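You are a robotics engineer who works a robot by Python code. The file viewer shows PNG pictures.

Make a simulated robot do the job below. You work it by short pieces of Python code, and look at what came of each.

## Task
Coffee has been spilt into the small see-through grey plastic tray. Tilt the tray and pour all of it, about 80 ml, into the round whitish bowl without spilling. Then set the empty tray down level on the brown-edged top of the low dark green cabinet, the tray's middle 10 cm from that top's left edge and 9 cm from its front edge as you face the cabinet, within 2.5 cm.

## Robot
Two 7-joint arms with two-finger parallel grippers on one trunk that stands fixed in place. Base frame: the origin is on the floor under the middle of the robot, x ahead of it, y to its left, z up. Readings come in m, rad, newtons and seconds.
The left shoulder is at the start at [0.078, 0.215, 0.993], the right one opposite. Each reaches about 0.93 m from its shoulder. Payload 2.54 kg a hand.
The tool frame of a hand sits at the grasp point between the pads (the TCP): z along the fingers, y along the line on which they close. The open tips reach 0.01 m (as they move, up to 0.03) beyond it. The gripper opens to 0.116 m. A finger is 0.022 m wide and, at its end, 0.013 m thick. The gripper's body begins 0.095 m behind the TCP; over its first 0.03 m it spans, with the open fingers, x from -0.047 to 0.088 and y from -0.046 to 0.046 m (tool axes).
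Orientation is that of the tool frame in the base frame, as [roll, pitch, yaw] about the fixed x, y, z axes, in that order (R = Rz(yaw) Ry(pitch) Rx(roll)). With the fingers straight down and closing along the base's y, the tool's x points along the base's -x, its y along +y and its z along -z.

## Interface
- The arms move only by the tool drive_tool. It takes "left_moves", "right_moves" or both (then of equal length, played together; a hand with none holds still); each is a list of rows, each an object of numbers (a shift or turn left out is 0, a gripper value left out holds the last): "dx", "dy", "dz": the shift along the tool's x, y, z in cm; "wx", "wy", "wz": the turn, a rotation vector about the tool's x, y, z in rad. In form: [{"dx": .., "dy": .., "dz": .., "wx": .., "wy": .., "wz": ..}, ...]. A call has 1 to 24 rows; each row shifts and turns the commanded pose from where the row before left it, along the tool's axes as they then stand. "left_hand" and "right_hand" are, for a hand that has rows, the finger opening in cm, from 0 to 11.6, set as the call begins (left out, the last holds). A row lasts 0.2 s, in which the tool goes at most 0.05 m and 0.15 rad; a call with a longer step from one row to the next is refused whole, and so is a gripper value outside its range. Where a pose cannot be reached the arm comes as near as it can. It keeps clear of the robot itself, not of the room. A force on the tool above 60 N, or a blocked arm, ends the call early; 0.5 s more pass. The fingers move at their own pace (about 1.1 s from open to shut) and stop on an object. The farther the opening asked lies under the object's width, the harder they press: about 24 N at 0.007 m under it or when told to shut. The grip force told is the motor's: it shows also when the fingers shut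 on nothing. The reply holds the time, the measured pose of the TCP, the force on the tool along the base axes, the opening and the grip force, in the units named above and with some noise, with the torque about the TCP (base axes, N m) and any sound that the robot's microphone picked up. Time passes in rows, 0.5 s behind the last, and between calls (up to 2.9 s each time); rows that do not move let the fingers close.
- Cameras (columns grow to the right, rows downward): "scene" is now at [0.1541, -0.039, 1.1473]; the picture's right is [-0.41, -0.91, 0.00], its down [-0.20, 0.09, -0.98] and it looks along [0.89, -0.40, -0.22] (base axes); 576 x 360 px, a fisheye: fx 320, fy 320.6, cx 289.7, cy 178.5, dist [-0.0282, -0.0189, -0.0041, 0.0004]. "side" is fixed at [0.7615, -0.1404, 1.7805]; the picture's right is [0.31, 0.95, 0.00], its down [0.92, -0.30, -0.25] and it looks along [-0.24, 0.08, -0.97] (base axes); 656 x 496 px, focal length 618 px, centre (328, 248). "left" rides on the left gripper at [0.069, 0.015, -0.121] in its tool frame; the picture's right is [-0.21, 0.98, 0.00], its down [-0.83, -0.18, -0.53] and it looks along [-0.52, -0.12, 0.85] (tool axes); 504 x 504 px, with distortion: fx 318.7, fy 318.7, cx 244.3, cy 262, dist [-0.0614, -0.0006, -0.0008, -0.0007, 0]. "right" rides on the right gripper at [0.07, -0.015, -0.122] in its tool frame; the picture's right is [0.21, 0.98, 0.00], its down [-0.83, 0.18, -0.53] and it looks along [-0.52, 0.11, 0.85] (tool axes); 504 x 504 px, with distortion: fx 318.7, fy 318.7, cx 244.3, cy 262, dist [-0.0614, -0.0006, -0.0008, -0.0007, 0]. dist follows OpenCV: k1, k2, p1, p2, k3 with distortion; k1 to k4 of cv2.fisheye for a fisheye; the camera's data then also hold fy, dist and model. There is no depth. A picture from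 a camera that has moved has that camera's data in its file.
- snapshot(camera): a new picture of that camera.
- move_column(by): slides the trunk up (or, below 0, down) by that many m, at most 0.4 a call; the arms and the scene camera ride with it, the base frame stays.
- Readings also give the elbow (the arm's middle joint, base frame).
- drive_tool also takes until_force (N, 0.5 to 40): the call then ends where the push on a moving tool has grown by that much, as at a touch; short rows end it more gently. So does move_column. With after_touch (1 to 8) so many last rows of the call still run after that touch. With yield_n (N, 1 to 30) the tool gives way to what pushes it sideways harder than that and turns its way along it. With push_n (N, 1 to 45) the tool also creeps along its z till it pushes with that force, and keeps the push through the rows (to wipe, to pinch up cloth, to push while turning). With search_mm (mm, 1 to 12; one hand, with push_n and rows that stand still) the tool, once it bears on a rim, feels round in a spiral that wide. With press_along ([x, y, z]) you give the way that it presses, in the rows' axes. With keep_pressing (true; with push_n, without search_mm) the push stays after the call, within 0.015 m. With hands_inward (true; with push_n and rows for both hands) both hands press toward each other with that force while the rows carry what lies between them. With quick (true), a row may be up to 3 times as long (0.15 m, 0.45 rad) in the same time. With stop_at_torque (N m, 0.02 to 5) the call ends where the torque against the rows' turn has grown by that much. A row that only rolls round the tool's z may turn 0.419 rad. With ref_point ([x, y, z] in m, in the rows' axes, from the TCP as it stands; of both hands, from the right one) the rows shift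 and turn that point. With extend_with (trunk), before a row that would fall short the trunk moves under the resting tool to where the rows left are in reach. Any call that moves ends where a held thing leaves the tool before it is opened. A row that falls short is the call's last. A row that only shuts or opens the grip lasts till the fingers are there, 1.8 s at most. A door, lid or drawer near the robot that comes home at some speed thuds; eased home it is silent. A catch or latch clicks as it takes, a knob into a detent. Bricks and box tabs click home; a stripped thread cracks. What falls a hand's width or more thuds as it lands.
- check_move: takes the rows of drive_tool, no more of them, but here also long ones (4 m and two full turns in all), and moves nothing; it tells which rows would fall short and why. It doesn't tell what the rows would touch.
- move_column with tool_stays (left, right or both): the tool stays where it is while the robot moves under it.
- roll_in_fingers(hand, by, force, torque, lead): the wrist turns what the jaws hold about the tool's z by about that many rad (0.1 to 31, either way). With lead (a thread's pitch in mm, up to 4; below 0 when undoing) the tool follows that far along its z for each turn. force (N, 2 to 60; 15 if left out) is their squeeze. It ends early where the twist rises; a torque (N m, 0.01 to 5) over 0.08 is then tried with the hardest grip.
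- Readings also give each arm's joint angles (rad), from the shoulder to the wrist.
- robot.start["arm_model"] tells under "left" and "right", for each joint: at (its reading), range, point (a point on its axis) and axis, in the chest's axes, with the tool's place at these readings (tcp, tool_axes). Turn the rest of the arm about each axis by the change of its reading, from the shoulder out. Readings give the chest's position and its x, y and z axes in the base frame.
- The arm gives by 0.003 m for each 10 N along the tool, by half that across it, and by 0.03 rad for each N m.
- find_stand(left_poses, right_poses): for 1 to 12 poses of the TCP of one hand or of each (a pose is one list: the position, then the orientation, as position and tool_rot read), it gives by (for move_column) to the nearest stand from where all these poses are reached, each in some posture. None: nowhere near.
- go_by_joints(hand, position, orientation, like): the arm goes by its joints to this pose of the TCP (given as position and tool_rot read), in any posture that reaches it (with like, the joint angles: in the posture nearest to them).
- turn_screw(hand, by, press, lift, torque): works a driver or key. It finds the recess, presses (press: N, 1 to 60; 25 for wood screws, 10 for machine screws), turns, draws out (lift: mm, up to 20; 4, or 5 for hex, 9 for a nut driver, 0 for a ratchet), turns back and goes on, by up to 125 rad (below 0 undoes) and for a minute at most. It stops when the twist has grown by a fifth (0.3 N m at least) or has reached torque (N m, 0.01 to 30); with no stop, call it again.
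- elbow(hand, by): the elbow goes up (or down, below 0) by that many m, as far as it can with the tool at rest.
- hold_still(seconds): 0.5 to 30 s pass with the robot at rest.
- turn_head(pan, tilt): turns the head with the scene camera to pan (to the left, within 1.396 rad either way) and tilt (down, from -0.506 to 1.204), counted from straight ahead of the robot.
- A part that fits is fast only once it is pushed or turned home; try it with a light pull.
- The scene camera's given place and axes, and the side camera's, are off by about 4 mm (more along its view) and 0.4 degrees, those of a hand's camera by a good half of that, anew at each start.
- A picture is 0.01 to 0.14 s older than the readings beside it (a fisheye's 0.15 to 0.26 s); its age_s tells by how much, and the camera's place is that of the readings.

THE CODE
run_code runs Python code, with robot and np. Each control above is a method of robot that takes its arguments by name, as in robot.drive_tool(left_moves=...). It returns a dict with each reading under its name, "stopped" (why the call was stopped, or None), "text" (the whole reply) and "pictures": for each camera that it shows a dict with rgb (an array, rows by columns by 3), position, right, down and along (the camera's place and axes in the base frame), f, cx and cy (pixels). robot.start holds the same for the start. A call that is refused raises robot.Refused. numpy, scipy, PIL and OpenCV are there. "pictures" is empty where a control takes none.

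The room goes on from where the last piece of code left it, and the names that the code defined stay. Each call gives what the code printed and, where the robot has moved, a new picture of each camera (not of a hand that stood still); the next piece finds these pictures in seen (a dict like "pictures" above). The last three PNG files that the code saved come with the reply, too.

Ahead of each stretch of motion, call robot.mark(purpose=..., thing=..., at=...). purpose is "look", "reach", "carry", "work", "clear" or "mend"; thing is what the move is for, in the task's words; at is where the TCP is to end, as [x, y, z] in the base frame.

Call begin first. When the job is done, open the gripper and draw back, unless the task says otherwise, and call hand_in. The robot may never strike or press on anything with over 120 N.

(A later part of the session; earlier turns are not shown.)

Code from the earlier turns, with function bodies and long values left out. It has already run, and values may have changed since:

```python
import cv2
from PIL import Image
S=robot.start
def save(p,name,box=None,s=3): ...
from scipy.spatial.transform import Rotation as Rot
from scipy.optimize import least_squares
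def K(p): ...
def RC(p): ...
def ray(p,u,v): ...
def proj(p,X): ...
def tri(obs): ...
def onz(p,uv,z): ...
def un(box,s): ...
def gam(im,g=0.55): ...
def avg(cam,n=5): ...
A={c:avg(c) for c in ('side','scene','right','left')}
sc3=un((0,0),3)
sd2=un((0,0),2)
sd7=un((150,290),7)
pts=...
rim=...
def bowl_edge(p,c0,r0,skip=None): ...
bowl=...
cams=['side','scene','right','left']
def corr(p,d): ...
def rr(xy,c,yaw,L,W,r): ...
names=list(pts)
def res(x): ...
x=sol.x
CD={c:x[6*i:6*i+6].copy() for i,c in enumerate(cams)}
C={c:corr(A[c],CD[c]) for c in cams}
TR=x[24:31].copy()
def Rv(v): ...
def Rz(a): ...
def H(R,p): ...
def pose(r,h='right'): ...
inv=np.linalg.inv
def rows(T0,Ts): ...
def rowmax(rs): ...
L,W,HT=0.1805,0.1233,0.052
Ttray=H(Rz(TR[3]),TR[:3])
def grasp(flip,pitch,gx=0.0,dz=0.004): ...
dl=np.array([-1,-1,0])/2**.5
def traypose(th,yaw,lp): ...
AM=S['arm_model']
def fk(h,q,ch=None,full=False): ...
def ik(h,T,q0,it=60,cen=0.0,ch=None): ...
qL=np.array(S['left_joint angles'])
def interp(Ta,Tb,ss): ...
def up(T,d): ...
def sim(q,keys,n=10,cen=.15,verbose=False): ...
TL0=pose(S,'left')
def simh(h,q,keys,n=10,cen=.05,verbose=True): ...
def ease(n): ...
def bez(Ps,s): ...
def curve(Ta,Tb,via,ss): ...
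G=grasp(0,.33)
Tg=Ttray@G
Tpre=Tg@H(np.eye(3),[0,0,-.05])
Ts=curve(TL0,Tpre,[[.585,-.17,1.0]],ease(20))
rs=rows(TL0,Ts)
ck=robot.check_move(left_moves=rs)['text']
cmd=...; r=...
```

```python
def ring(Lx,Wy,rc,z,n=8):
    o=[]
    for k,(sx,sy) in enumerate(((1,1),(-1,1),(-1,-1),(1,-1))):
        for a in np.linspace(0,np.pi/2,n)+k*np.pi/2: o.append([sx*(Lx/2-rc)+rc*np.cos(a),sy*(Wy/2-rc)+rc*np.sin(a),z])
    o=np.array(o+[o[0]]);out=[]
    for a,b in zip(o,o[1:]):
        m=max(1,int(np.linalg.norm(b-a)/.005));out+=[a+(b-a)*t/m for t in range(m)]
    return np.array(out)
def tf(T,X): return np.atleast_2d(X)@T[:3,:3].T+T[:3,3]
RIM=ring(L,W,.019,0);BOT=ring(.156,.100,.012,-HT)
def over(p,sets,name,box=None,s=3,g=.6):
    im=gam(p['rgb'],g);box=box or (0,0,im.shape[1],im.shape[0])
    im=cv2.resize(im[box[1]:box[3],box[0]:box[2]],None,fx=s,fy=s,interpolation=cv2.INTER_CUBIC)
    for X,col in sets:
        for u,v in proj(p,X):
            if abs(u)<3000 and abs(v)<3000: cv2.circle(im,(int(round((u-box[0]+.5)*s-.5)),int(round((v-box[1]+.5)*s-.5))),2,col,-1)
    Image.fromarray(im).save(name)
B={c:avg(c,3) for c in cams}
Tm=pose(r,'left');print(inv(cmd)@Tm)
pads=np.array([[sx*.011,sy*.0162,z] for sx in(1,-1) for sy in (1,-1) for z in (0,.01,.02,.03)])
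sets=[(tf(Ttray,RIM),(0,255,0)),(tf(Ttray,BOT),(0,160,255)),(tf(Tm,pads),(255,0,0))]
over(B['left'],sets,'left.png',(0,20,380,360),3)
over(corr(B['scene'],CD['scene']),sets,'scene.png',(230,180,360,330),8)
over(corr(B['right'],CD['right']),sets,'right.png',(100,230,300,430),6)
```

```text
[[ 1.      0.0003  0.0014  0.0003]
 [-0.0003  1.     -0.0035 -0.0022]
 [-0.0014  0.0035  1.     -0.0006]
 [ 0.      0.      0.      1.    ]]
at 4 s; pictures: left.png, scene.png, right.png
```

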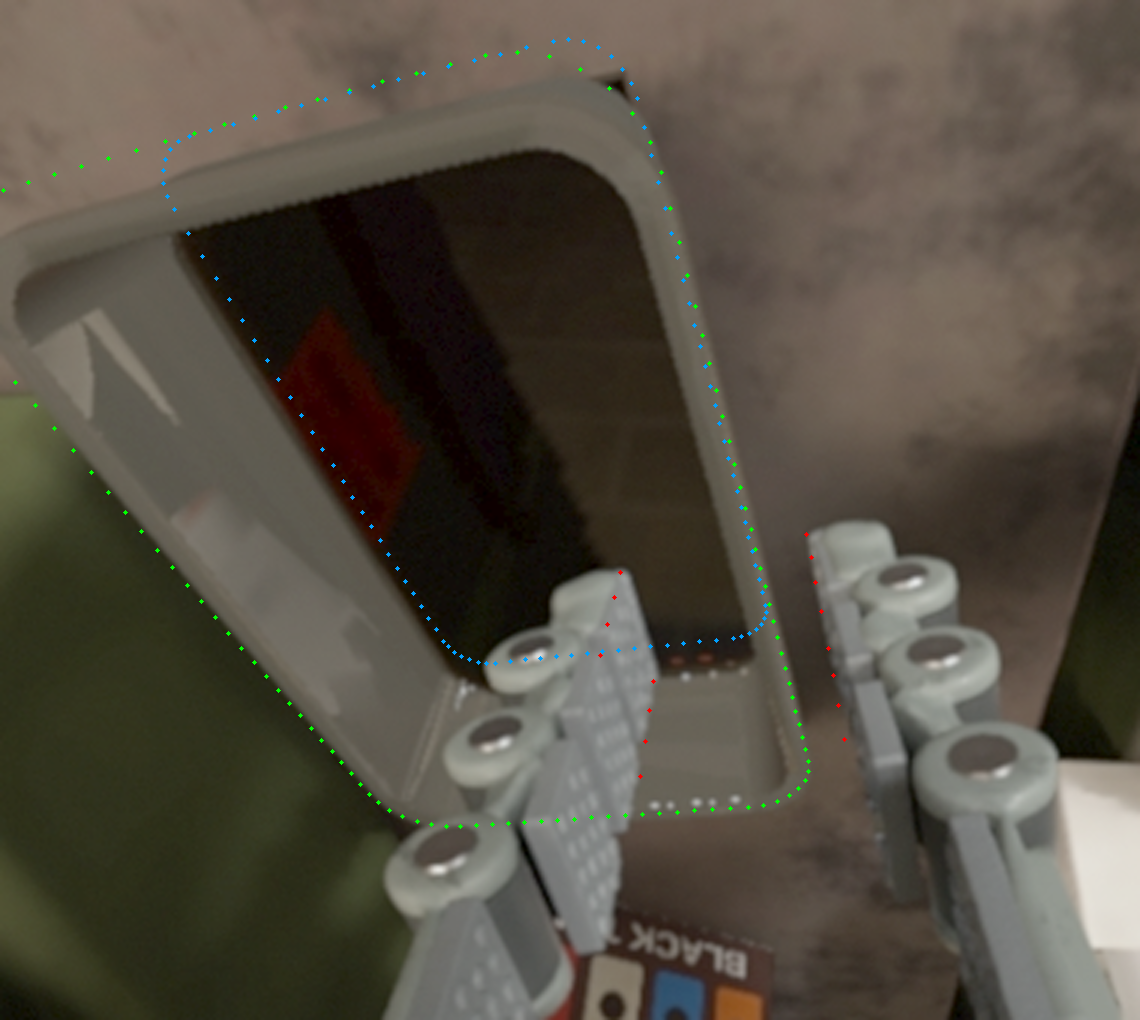

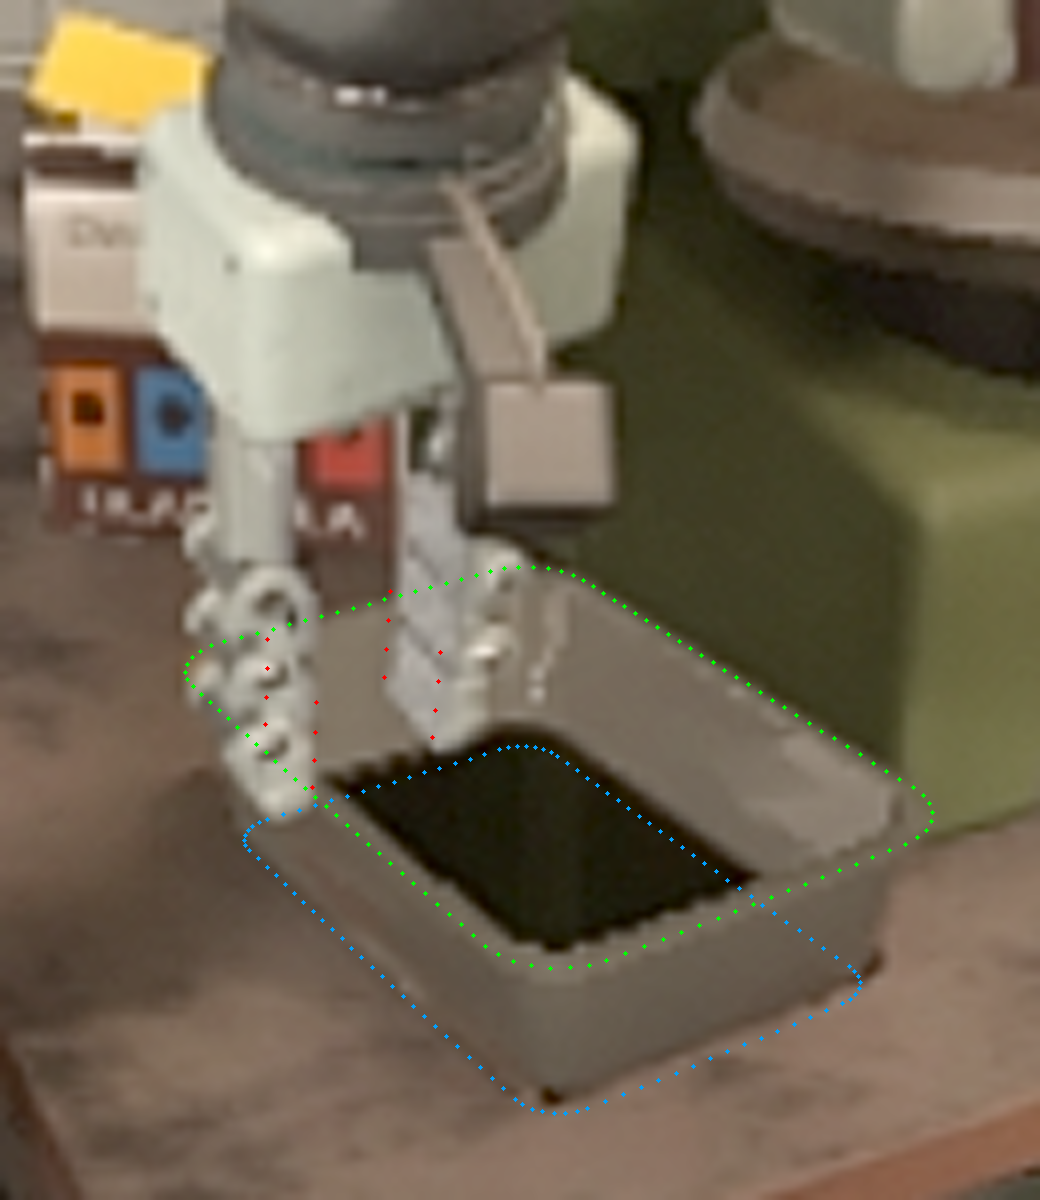

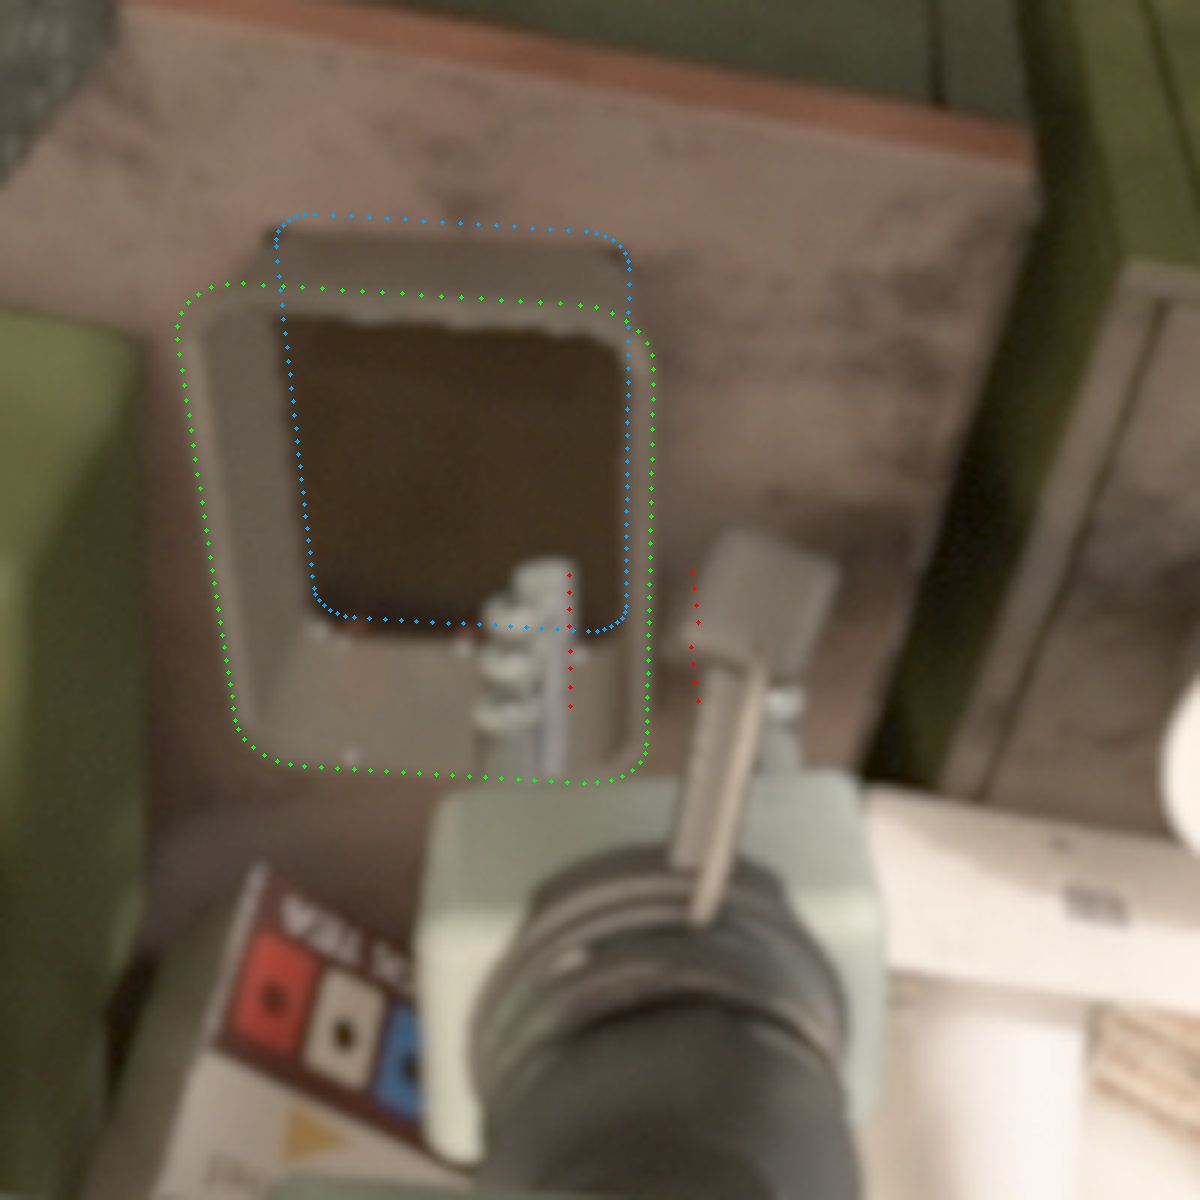

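```python
l3=un((0,20),3)
rim2=[l3(*q) for q in [(100,208),(300,156),(480,110),(600,116),(665,205),(705,360),(745,520),(785,675),(806,770),(780,802),(680,815),(420,824),(300,712),(170,578),(40,410)]]
in2=[l3(*q) for q in [(100,251),(300,203),(480,158),(640,230),(680,380),(720,535),(748,645)]]
pts2={'trayfoot':l3(617,84)}
def corrT(p,d):  # correction given in camera axes
    R=RC(p).T;return corr(p,np.r_[R@d[:3],R@d[3:]])
tips=[((.011,-.0162,.0305),l3(620,570)),((.011,.0162,.0305),l3(809,531)),((-.011,-.0162,.0305),l3(657,675))]
def res2(x):
    C={c:corrT(A[c],x[6*i:6*i+6]) for i,c in enumerate(cams)};r=[]
    L2=corrT(B['left'],x[18:24])
    for i,c in enumerate(cams):
        k=1 if i<2 else .6
        r+=list(x[6*i:6*i+3]/(.004*k))+list(x[6*i+3:6*i+6]/(.006*k))
    T=x[24:31];Bw=x[31:35];fl=x[35];X=x[36:].reshape(-1,3)
    for n,Xn in zip(names,X):
        for c,uv in pts[n].items(): r+=list((proj(C[c],Xn)[0]-uv)/.6)
        if n in pts2:r+=list((proj(L2,Xn)[0]-pts2[n])/1.5)
    for c in rim:
        for uv in rim[c]: r.append(rr(onz(C[c],uv,T[2])[:2],T[:2],*T[3:])/.0015)
    for uv in rim2: r.append(rr(onz(L2,uv,T[2])[:2],T[:2],*T[3:])/.001)
    for uv in in2: r.append((rr(onz(L2,uv,T[2])[:2],T[:2],*T[3:])+fl)/.001)
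    for c in bowl:
        for uv in bowl[c]: r.append((np.linalg.norm(onz(C[c],uv,Bw[2])[:2]-Bw[:2])-Bw[3])/.0015)
    for X_,uv in tips: r+=list((proj(L2,tf(Tm,X_))[0]-uv)/2)
    return np.array(r)
s2=least_squares(res2,np.r_[np.zeros(24),x[24:35],.005,x[35:]],loss='soft_l1');y=s2.x
print(s2.cost,np.abs(s2.fun).max());print(y[:24].reshape(4,6));print('tray',y[24:31],'flange',y[35]);print('bowl',y[31:35])
for n,Xn in zip(names,y[36:].reshape(-1,3)):print(n,Xn)
CT={c:y[6*i:6*i+6].copy() for i,c in enumerate(cams)}
TR=y[24:31].copy();BW=y[31:35].copy();CORN=y[36:39].copy();zt=CORN[2];L,W=TR[4:6];HT=TR[2]-zt
Ttray=H(Rz(TR[3]),TR[:3]);L2=corrT(B['left'],CT['left'])
for z in (.779,.782):
  print('coffee edge',z,tf(inv(Ttray),[onz(L2,l3(*q),z) for q in [(180,250),(450,668),(700,672)]]+[onz(corrT(A['side'],CT['side']),sd7(*q),z) for q in [(300,330),(450,258),(262,530),(400,850)]]).round(4).tolist())
RIM=ring(L,W,TR[6],0);BOT=ring(L-.022,W-.022,.012,-HT)
over(L2,[(tf(Ttray,RIM),(0,255,0)),(tf(Ttray,BOT),(0,160,255)),(tf(Tm,pads),(255,0,0))],'left.png',(0,20,380,360),3)
```

```text
26.58287336020887 3.160213861507128
[[-0.0022 -0.0005 -0.0011  0.0003 -0.0016 -0.0052]
 [-0.0035  0.0003 -0.0025  0.0009 -0.0002 -0.0015]
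 [-0.0015  0.0035  0.0013 -0.0006 -0.0007  0.0006]
 [-0.0003  0.0006 -0.0055 -0.003   0.0017 -0.0021]]
tray [ 0.6619 -0.2819  0.8289  0.1376  0.1791  0.1236  0.0203] flange 0.006019071560912487
bowl [0.6613 0.0077 0.8459 0.0748]
corner [ 0.5338 -0.1382  0.775 ]
corner2 [ 0.5556 -0.1035  0.7774]
boxNR [ 0.7862 -0.1295  0.8485]
boxNL [0.7984 0.0685 0.8468]
boxFL [0.9413 0.0611 0.8459]
cup [ 0.8901 -0.0565  0.8771]
led [0.6345 0.1983 0.7996]
teaO [ 0.9271 -0.2417  0.8264]
teaB [ 0.9084 -0.2664  0.8287]
shelf [ 0.5893 -0.2968  1.2493]
trayfoot [ 0.5803 -0.2446  0.7826]
coffee edge 0.779 [[-0.0634, -0.053, -0.0499], [0.0727, -0.0521, -0.0499], [0.0857, 0.026, -0.0499], [-0.078, -0.025, -0.0499], [-0.0782, 0.0127, -0.0499], [-0.0397, -0.0503, -0.0499], [0.0391, -0.0495, -0.0499]]
coffee edge 0.782 [[-0.0645, -0.0507, -0.0469], [0.0695, -0.0499, -0.0469], [0.0824, 0.027, -0.0469], [-0.0774, -0.0245, -0.0469], [-0.0777, 0.0131, -0.0469], [-0.0392, -0.0498, -0.0469], [0.0393, -0.049, -0.0469]]
at 4 s; pictures: left.png
```

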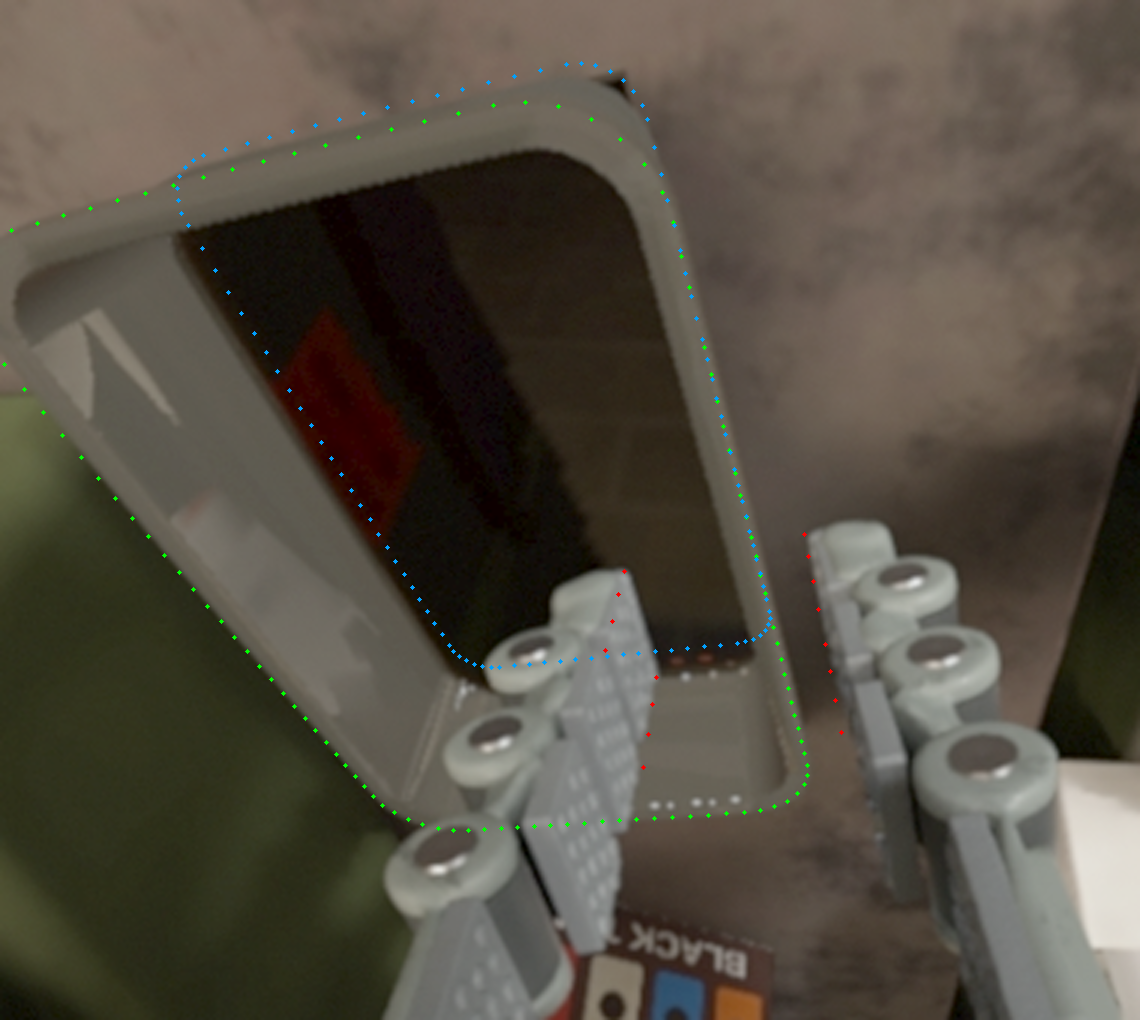

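```python
G=grasp(0,.33,gx=-.004,dz=.001);Tg=Ttray@G
Tc=up(Tg,[0,.001,0])
Ts=interp(cmd,Tc,ease(6));rs=rows(cmd,Ts)
print(robot.check_move(left_moves=rs)['text'],Tg[:3,3])
def brief(r): print({k:r[k] for k in ('stopped','time_s','left_position','left_tool_rot','left_wrist_force','left_wrist_torque','left_gripper_width','left_finger_force','left_joint angles','left_elbow','chest position')},[l for l in r['text'].split('\n') if 'sound' in l or 'short' in l])
robot.mark(purpose='reach',thing='grey plastic tray',at=Tg[:3,3].tolist())
r=robot.drive_tool(left_moves=rs);cmd=Tc;brief(r)
if r['stopped'] is None and np.linalg.norm(r['left_wrist_force'])<3 and np.linalg.norm(np.array(r['left_position'])-Tg[:3,3])<.004:
    r=robot.drive_tool(left_moves=[{}],left_hand=0);brief(r)
```

```text
every row is in reach [ 0.6499 -0.2242  0.8299]
{'stopped': None, 'time_s': 6.1, 'left_position': [0.6483, -0.2236, 0.8304], 'left_tool_rot': [-3.009, 0.326, -2.962], 'left_wrist_force': [-0.2, 0.5, -0.1], 'left_wrist_torque': [0.0, -0.01, -0.01], 'left_gripper_width': 0.0324, 'left_finger_force': 0.0, 'left_joint angles': [1.902, -0.354, -2.005, 0.805, 1.906, -1.192, 1.272], 'left_elbow': [0.384, 0.0768, 1.0902], 'chest position': [0.0493, 0.0003, 0.9927]} []
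{'stopped': None, 'time_s': 7.0, 'left_position': [0.6483, -0.2235, 0.8303], 'left_tool_rot': [-3.009, 0.324, -2.962], 'left_wrist_force': [-0.2, -0.4, 0.0], 'left_wrist_torque': [0.04, 0.05, -0.02], 'left_gripper_width': 0.0026, 'left_finger_force': 20.7, 'left_joint angles': [1.902, -0.354, -2.005, 0.805, 1.906, -1.192, 1.272], 'left_elbow': [0.384, 0.0768, 1.0902], 'chest position': [0.0493, 0.0003, 0.9927]} []
at 7 s; pictures: scene, left, side
```

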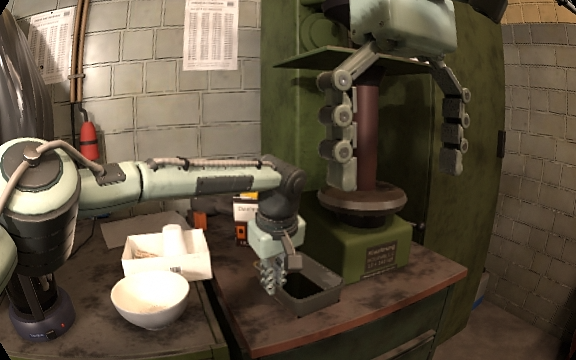

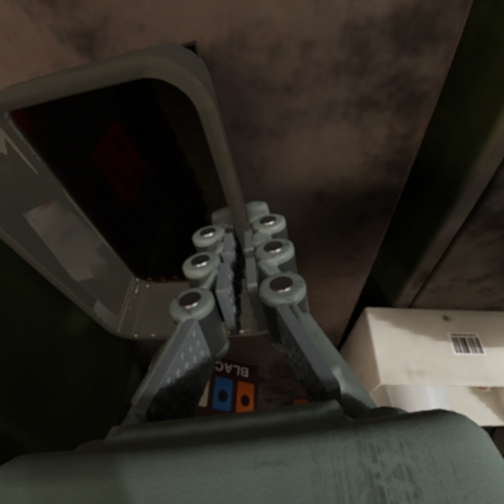

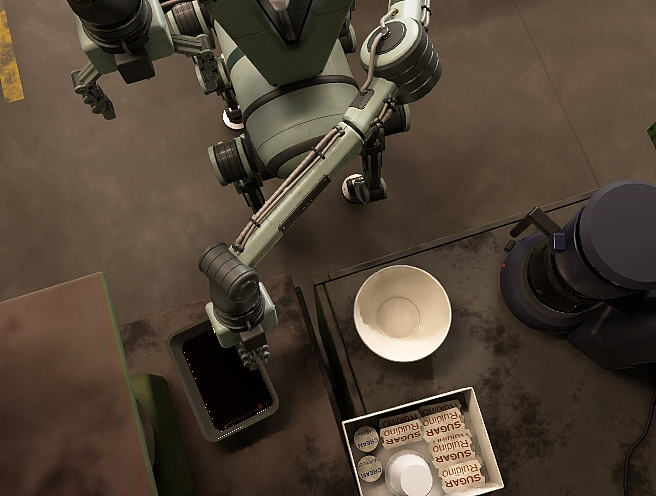

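```python
Tgm=pose(r,'left');Gm=inv(Ttray)@Tgm;Gc=inv(Ttray)@cmd
D0=avg('left',3)
Tl=up(cmd,[-.012,.05,.09])
Ts=curve(cmd,Tl,[cmd[:3,3]+[-.004,.005,.06]],ease(11));rs=rows(cmd,Ts)
ck=robot.check_move(left_moves=rs)['text'];print(ck)
if 'every row' in ck:
    robot.mark(purpose='carry',thing='grey plastic tray',at=Tl[:3,3].tolist())
    r=robot.drive_tool(left_moves=rs);cmd=Tl;brief(r)
    D={c:corrT(avg(c,3),CT[c]) for c in cams}
    Tt=pose(r,'left')@inv(Gm);sets=[(tf(Tt,RIM),(0,255,0)),(tf(Tt,BOT),(0,160,255))]
    over(D['scene'],sets,'scene.png',(200,170,360,320),7)
    over(D['side'],sets,'side.png',(150,260,330,460),5)
    save(gam(np.hstack([D0['rgb'],D['left']['rgb']])),'left.png',None,1.8)
```

```text
every row is in reach
{'stopped': None, 'time_s': 9.5, 'left_position': [0.637, -0.1735, 0.9193], 'left_tool_rot': [-3.011, 0.325, -2.963], 'left_wrist_force': [-0.2, 0.1, -0.5], 'left_wrist_torque': [0.08, 0.03, 0.0], 'left_gripper_width': 0.0026, 'left_finger_force': 21.4, 'left_joint angles': [2.072, -0.182, -1.92, 0.995, 1.948, -1.285, 1.272], 'left_elbow': [0.3815, 0.1306, 1.1513], 'chest position': [0.0494, 0.0003, 0.9922]} []
at 9 s; pictures: scene, left, side, scene.png, side.png, left.png
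```

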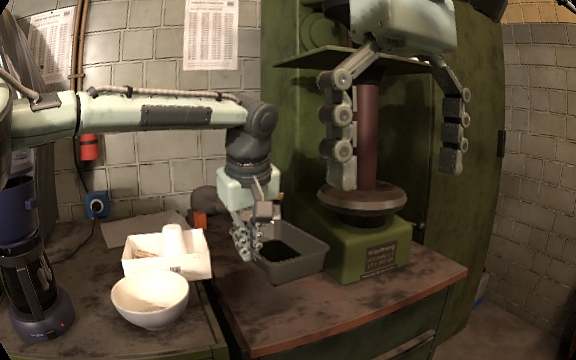

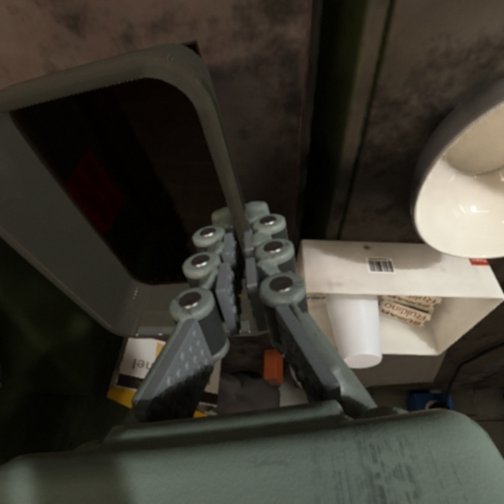

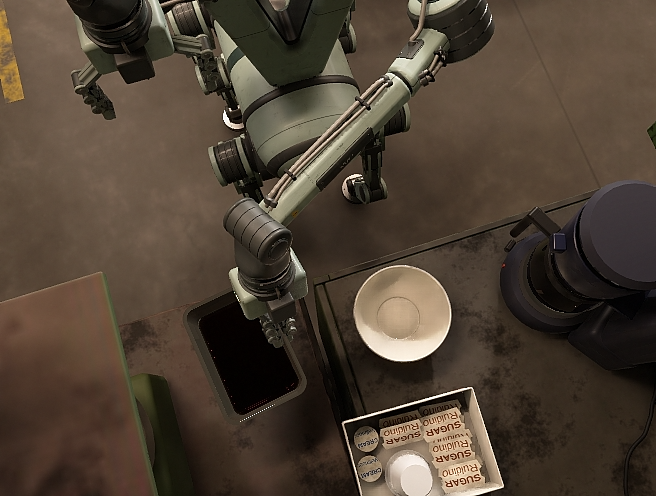

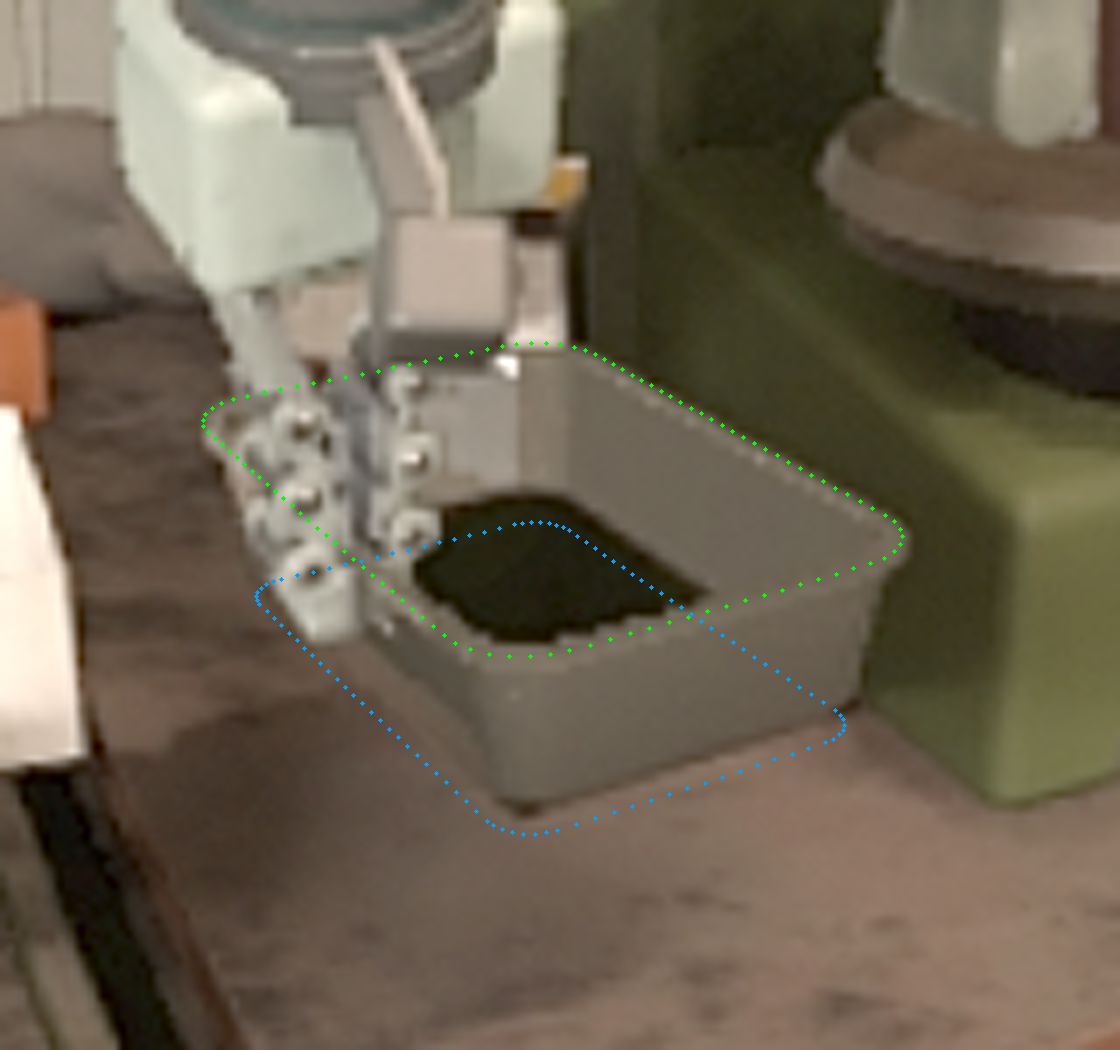

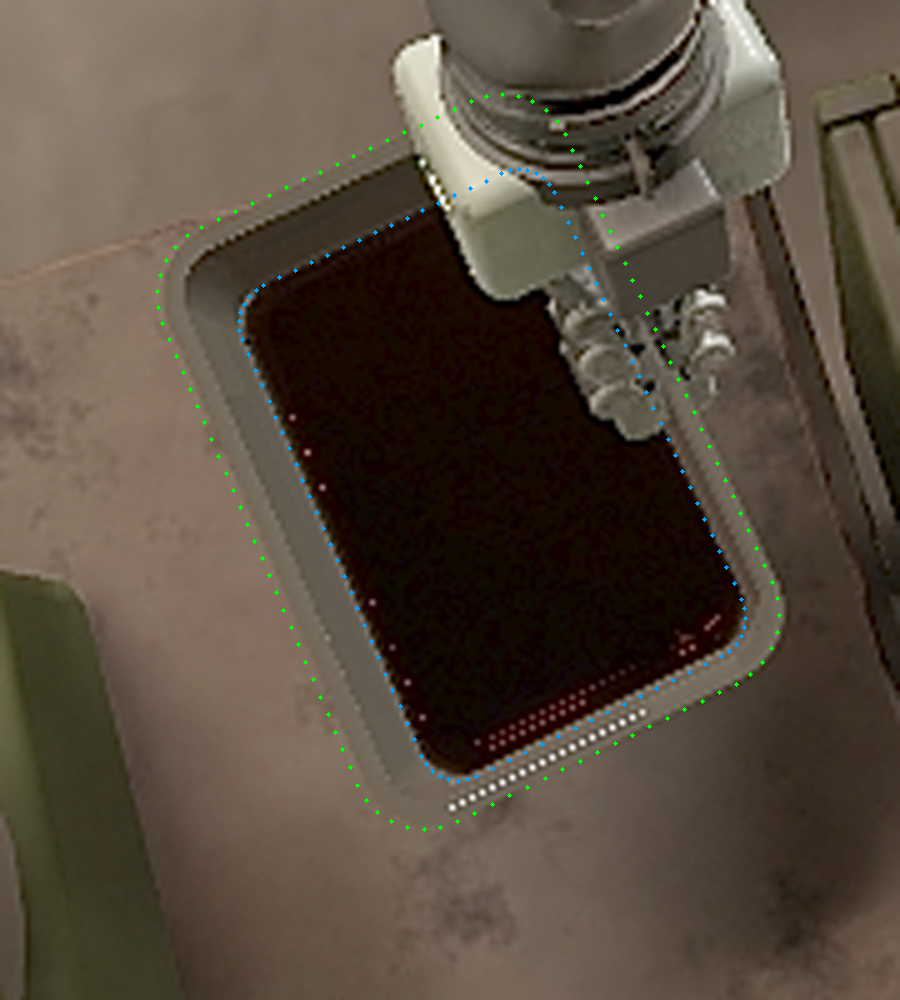

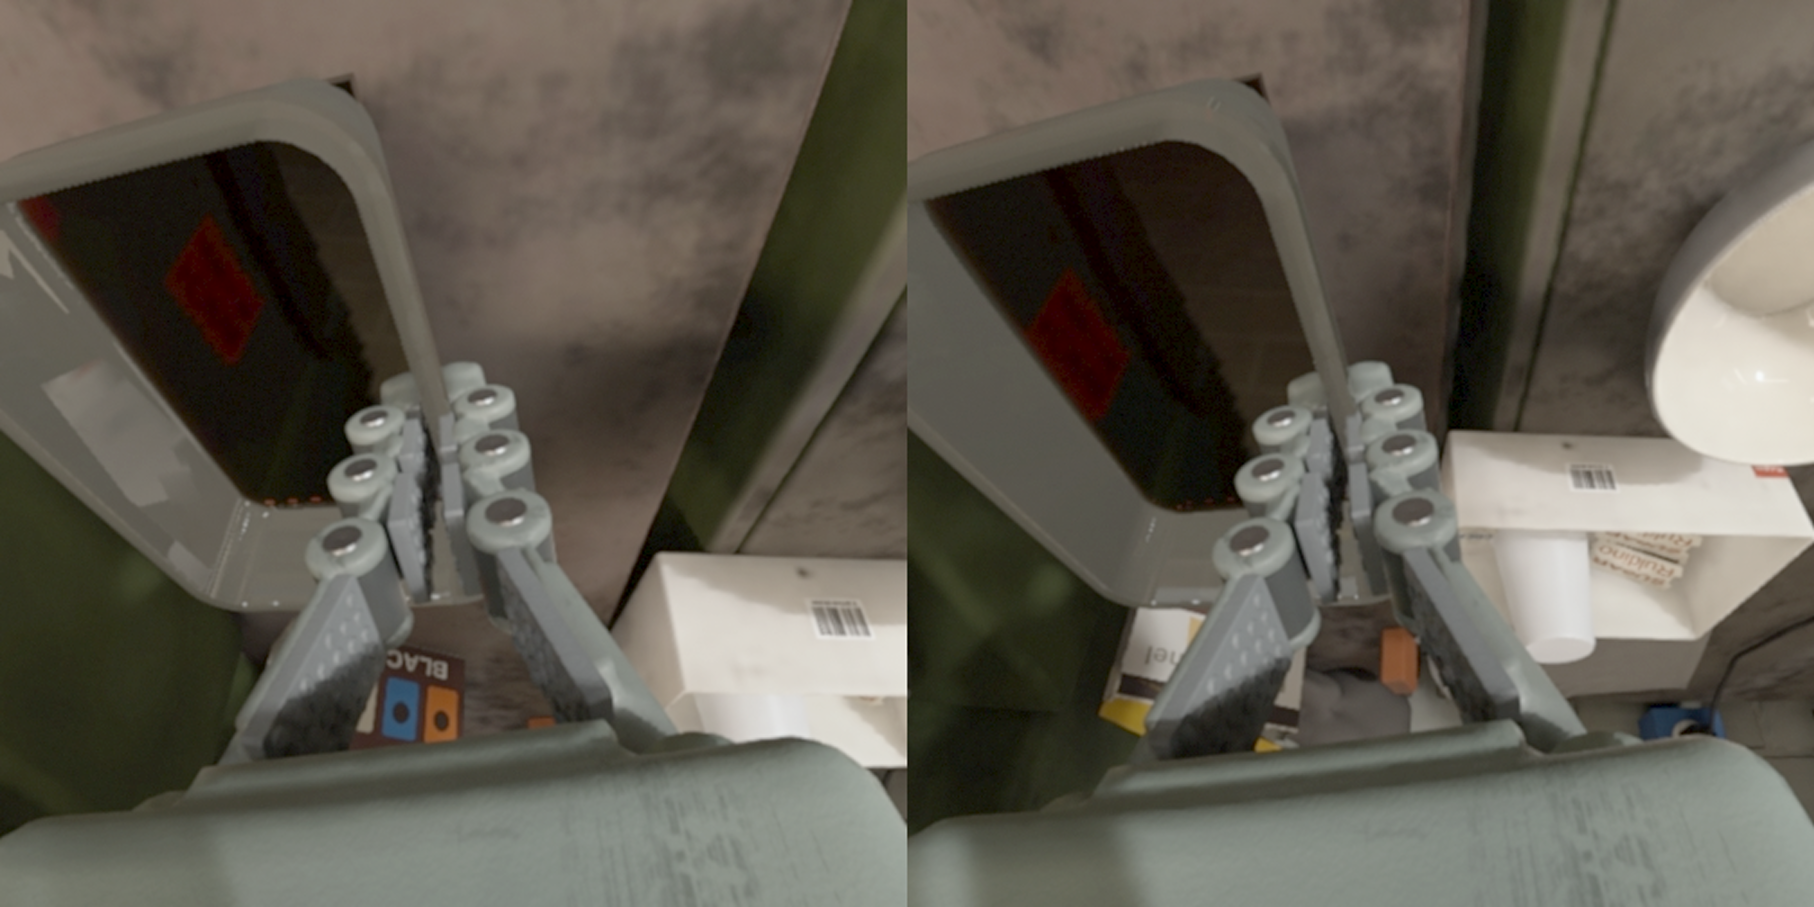

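```python
print('maker lid',tri([(corrT(A['side'],CT['side']),sd2(1185,550)),(corrT(A['scene'],CT['scene']),sc3(88,487))]))
for z in (1.07,1.09): print([onz(corrT(A['side'],CT['side']),sd2(*q),z) for q in [(1150,490),(1200,565),(1260,362),(1280,579),(1180,400)]])
g=np.stack(np.meshgrid(np.arange(-.09,.09,.001)+.0005,np.arange(-.06,.06,.001)+.0005,np.arange(-.047,0,.001)+.0005,indexing='ij'),-1).reshape(-1,3)
hx=L/2-.006+g[:,2]*.13;hy=W/2-.006+g[:,2]*.13;rc=.014
qq=np.c_[np.abs(g[:,0])-hx+rc,np.abs(g[:,1])-hy+rc];g=g[np.linalg.norm(np.maximum(qq,0),axis=1)<rc]
IN=ring(L-.012,W-.012,rc,0)
lip=RIM[np.argmax(RIM@dl)].copy();lip=np.array([-L/2+.006,-W/2+.006,0]);print(lip)
BOT=ring(.157,.102,.003,-.051)
SH=np.vstack([ring(L-.022*s,W-.022*s,.02-.017*s,-.051*s) for s in np.linspace(0,1,11)]+[BOT*[s,s,1] for s in np.linspace(.1,1,15)])
CAM=np.array([[a,b,c] for a in (.055,.095) for b in (-.005,.04) for c in (-.11,-.15)]+[[a,b,c] for a in (-.047,.035) for b in (-.046,.046) for c in (-.095,-.16,-.28)])
an=np.linspace(0,2*np.pi,90);BR=np.c_[BW[0]+BW[3]*np.cos(an),BW[1]+BW[3]*np.sin(an),np.full(90,BW[2])]
from scipy.spatial.distance import cdist
YAW=-.5
pd=Rz(YAW)@dl
def pour(thd):
    off=np.interp(thd,[15,35,60,90,105],[-.008,-.008,-.010,-.008,-.005]);h=np.interp(thd,[15,30,45,60,80,105],[.056,.040,.026,.016,.012,.014])
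    return traypose(np.radians(thd),YAW,BW[:3]+pd*off+[0,0,h])
q=np.array(r['left_joint angles'])
for th in (15,20,25,30,35,40,45,50,60,70,80,90,100,105):
    T=pour(th);zl=tf(T,IN)[:,2].min();V=((g@T[2,:3]+T[2,3])<zl).sum()/1000
    E=T@Gc;q,e=ik('left',E,q,it=200);_,ps,_=fk('left',q,full=True)
    fa=ps[3]+(ps[5]-ps[3])*np.linspace(0,1,30)[:,None]
    dm=np.hypot(np.maximum(np.linalg.norm(fa[:,:2]-[.685,.265],axis=1)-.075,0),np.maximum(fa[:,2]-1.09,0)).min()
    print(th,'holds',round(V,1),'tray-bowl',cdist(tf(T,SH),BR).min().round(3),'low',tf(T,SH)[:,2].min().round(3),'hand low',tf(E,CAM)[:,2].min().round(3),'fore-maker',dm.round(3),q.round(2),E[:3,3].round(3))
print(robot.check_move(left_moves=rows(cmd,[pour(t)@Gc for t in (15,25,35,45,60,70,80,90,100,105,112)]))['text'])
```

```text
maker lid (array([0.7094, 0.2041, 1.0818]), array([0.0098, 0.0098]))
[array([0.6722, 0.1946, 1.07  ]), array([0.723 , 0.2042, 1.07  ]), array([0.6182, 0.2912, 1.07  ]), array([0.745 , 0.2453, 1.07  ]), array([0.6257, 0.2346, 1.07  ])]
[array([0.6747, 0.1851, 1.09  ]), array([0.7241, 0.1945, 1.09  ]), array([0.6222, 0.279 , 1.09  ]), array([0.7455, 0.2344, 1.09  ]), array([0.6295, 0.224 , 1.09  ])]
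[-0.0836 -0.0558  0.    ]
15 holds 361.5 tray-bowl 0.018 low 0.855 hand low 0.987 fore-maker 0.069 [ 1.96  0.3  -1.88  0.97  1.86 -1.12  0.13] [0.79  0.072 0.939]
20 holds 237.3 tray-bowl 0.017 low 0.851 hand low 0.984 fore-maker 0.079 [ 2.    0.34 -1.92  1.1   1.78 -1.05  0.22] [0.786 0.071 0.945]
25 holds 154.1 tray-bowl 0.016 low 0.849 hand low 0.981 fore-maker 0.089 [ 2.04  0.37 -1.96  1.21  1.69 -0.97  0.32] [0.781 0.069 0.951]
30 holds 102.4 tray-bowl 0.014 low 0.846 hand low 0.976 fore-maker 0.1 [ 2.08  0.39 -2.01  1.31  1.58 -0.91  0.43] [0.776 0.068 0.956]
35 holds 69.3 tray-bowl 0.014 low 0.844 hand low 0.972 fore-maker 0.113 [ 2.12  0.4  -2.05  1.41  1.45 -0.87  0.56] [0.77  0.066 0.961]
40 holds 47.9 tray-bowl 0.013 low 0.843 hand low 0.967 fore-maker 0.126 [ 2.16  0.41 -2.1   1.5   1.31 -0.84  0.69] [0.763 0.064 0.966]
45 holds 33.4 tray-bowl 0.012 low 0.842 hand low 0.961 fore-maker 0.139 [ 2.19  0.41 -2.13  1.59  1.16 -0.83  0.84] [0.756 0.062 0.97 ]
50 holds 23.1 tray-bowl 0.012 low 0.842 hand low 0.956 fore-maker 0.152 [ 2.21  0.41 -2.15  1.66  1.   -0.86  0.97] [0.747 0.059 0.975]
60 holds 10.1 tray-bowl 0.012 low 0.844 hand low 0.944 fore-maker 0.178 [ 2.22  0.41 -2.18  1.8   0.71 -0.97  1.19] [0.729 0.054 0.982]
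70 holds 3.1 tray-bowl 0.015 low 0.85 hand low 0.934 fore-maker 0.201 [ 2.22  0.4  -2.21  1.92  0.48 -1.13  1.34] [0.707 0.048 0.99 ]
80 holds 0.0 tray-bowl 0.018 low 0.857 hand low 0.922 fore-maker 0.217 [ 2.19  0.36 -2.25  2.    0.28 -1.32  1.43] [0.685 0.041 0.994]
90 holds 0.0 tray-bowl 0.026 low 0.859 hand low 0.899 fore-maker 0.225 [ 2.16  0.3  -2.3   2.06  0.12 -1.52  1.48] [0.661 0.034 0.997]
100 holds 0.0 tray-bowl 0.037 low 0.859 hand low 0.854 fore-maker 0.225 [ 2.12  0.22 -2.37  2.08 -0.02 -1.72  1.51] [0.636 0.027 0.995]
105 holds 0.0 tray-bowl 0.042 low 0.86 hand low 0.832 fore-maker 0.223 [ 2.1   0.18 -2.41  2.08 -0.09 -1.82  1.51] [0.624 0.023 0.993]
every row is in reach
at 9 s; pictures: scene, side
```

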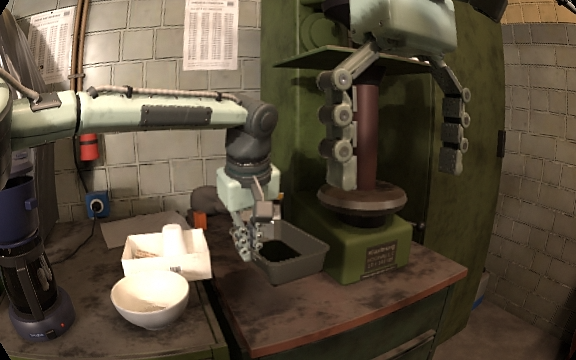

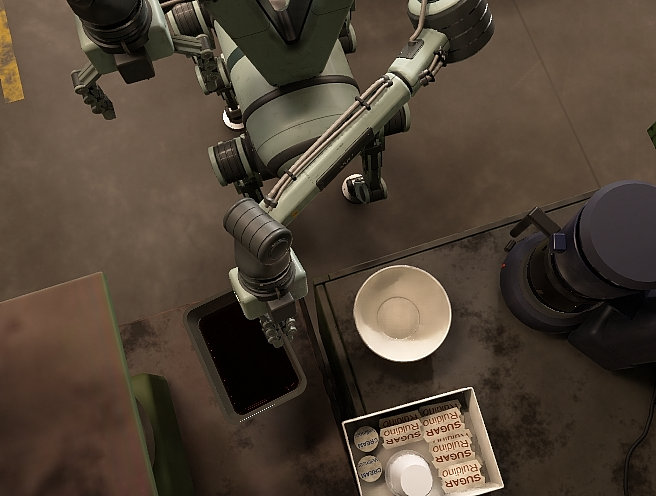

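```python
YAW=-.45;pd=Rz(YAW)@dl
Tt0=cmd@inv(Gc);l0=tf(Tt0,lip)[0];l1=tf(pour(20),lip)[0]
ss=ease(20)
TT=[traypose(np.radians(20)*s**2,TR[3]+(YAW-TR[3])*s,bez([l0,(l0+l1)/2+[-.015,0,.035],l1],s)) for s in ss]
BOX=np.array([[.786+.012*t,-.13+.198*t,.849] for t in np.linspace(0,1,30)]+[[.89+.027*np.cos(a),-.0565+.027*np.sin(a),.878] for a in an])
print([ (cdist(tf(T,SH),BR).min().round(3),cdist(tf(T,SH),BOX).min().round(3)) for T in TT[::2]])
Ts=[T@Gc for T in TT];rs=rows(cmd,Ts)
ck=robot.check_move(left_moves=rs)['text'];print(ck,rowmax(rs))
def look(boxs=((80,170,260,340),(320,220,520,430),(250,250,450,450))):
    global D
    D={c:corrT(avg(c,2),CT[c]) for c in cams}
    Tt=pose(r,'left')@inv(Gm);lp=tf(Tt,lip)[0];print('lip',lp,'tilt',np.degrees(np.arccos(Tt[2,2])))
    sets=[(tf(Tt,RIM[::2]),(0,255,0)),(BR[::3],(255,0,0))]
    for c,b in zip(('scene','side','right'),boxs): over(D[c],sets,c+'.png',b,5,.75)
if 'every row' in ck and min(cdist(tf(T,SH),np.vstack([BR,BOX])).min() for T in TT)>.014:
    robot.mark(purpose='carry',thing='grey plastic tray',at=Ts[-1][:3,3].tolist())
    r=robot.drive_tool(left_moves=rs);cmd=Ts[-1];brief(r);look()
```

```text
[(np.float64(0.111), np.float64(0.079)), (np.float64(0.1), np.float64(0.069)), (np.float64(0.08), np.float64(0.052)), (np.float64(0.052), np.float64(0.041)), (np.float64(0.035), np.float64(0.037)), (np.float64(0.031), np.float64(0.038)), (np.float64(0.022), np.float64(0.037)), (np.float64(0.024), np.float64(0.035)), (np.float64(0.02), np.float64(0.032)), (np.float64(0.017), np.float64(0.03))]
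every row is in reach (np.float64(2.299068225989945), np.float64(0.05556238925883176))
{'stopped': None, 'time_s': 13.7, 'left_position': [0.781, 0.077, 0.9451], 'left_tool_rot': [2.993, 0.576, 2.61], 'left_wrist_force': [-0.9, -0.4, -1.7], 'left_wrist_torque': [0.05, -0.05, -0.01], 'left_gripper_width': 0.0026, 'left_finger_force': 21.1, 'left_joint angles': [2.007, 0.353, -1.923, 1.129, 1.74, -1.052, 0.291], 'left_elbow': [0.3866, 0.3165, 1.1285], 'chest position': [0.0494, 0.0004, 0.9928]} []
lip [0.6691 0.0098 0.8962] tilt 20.414574098235803
at 14 s; pictures: scene, left, side, scene.png, side.png, right.png
```

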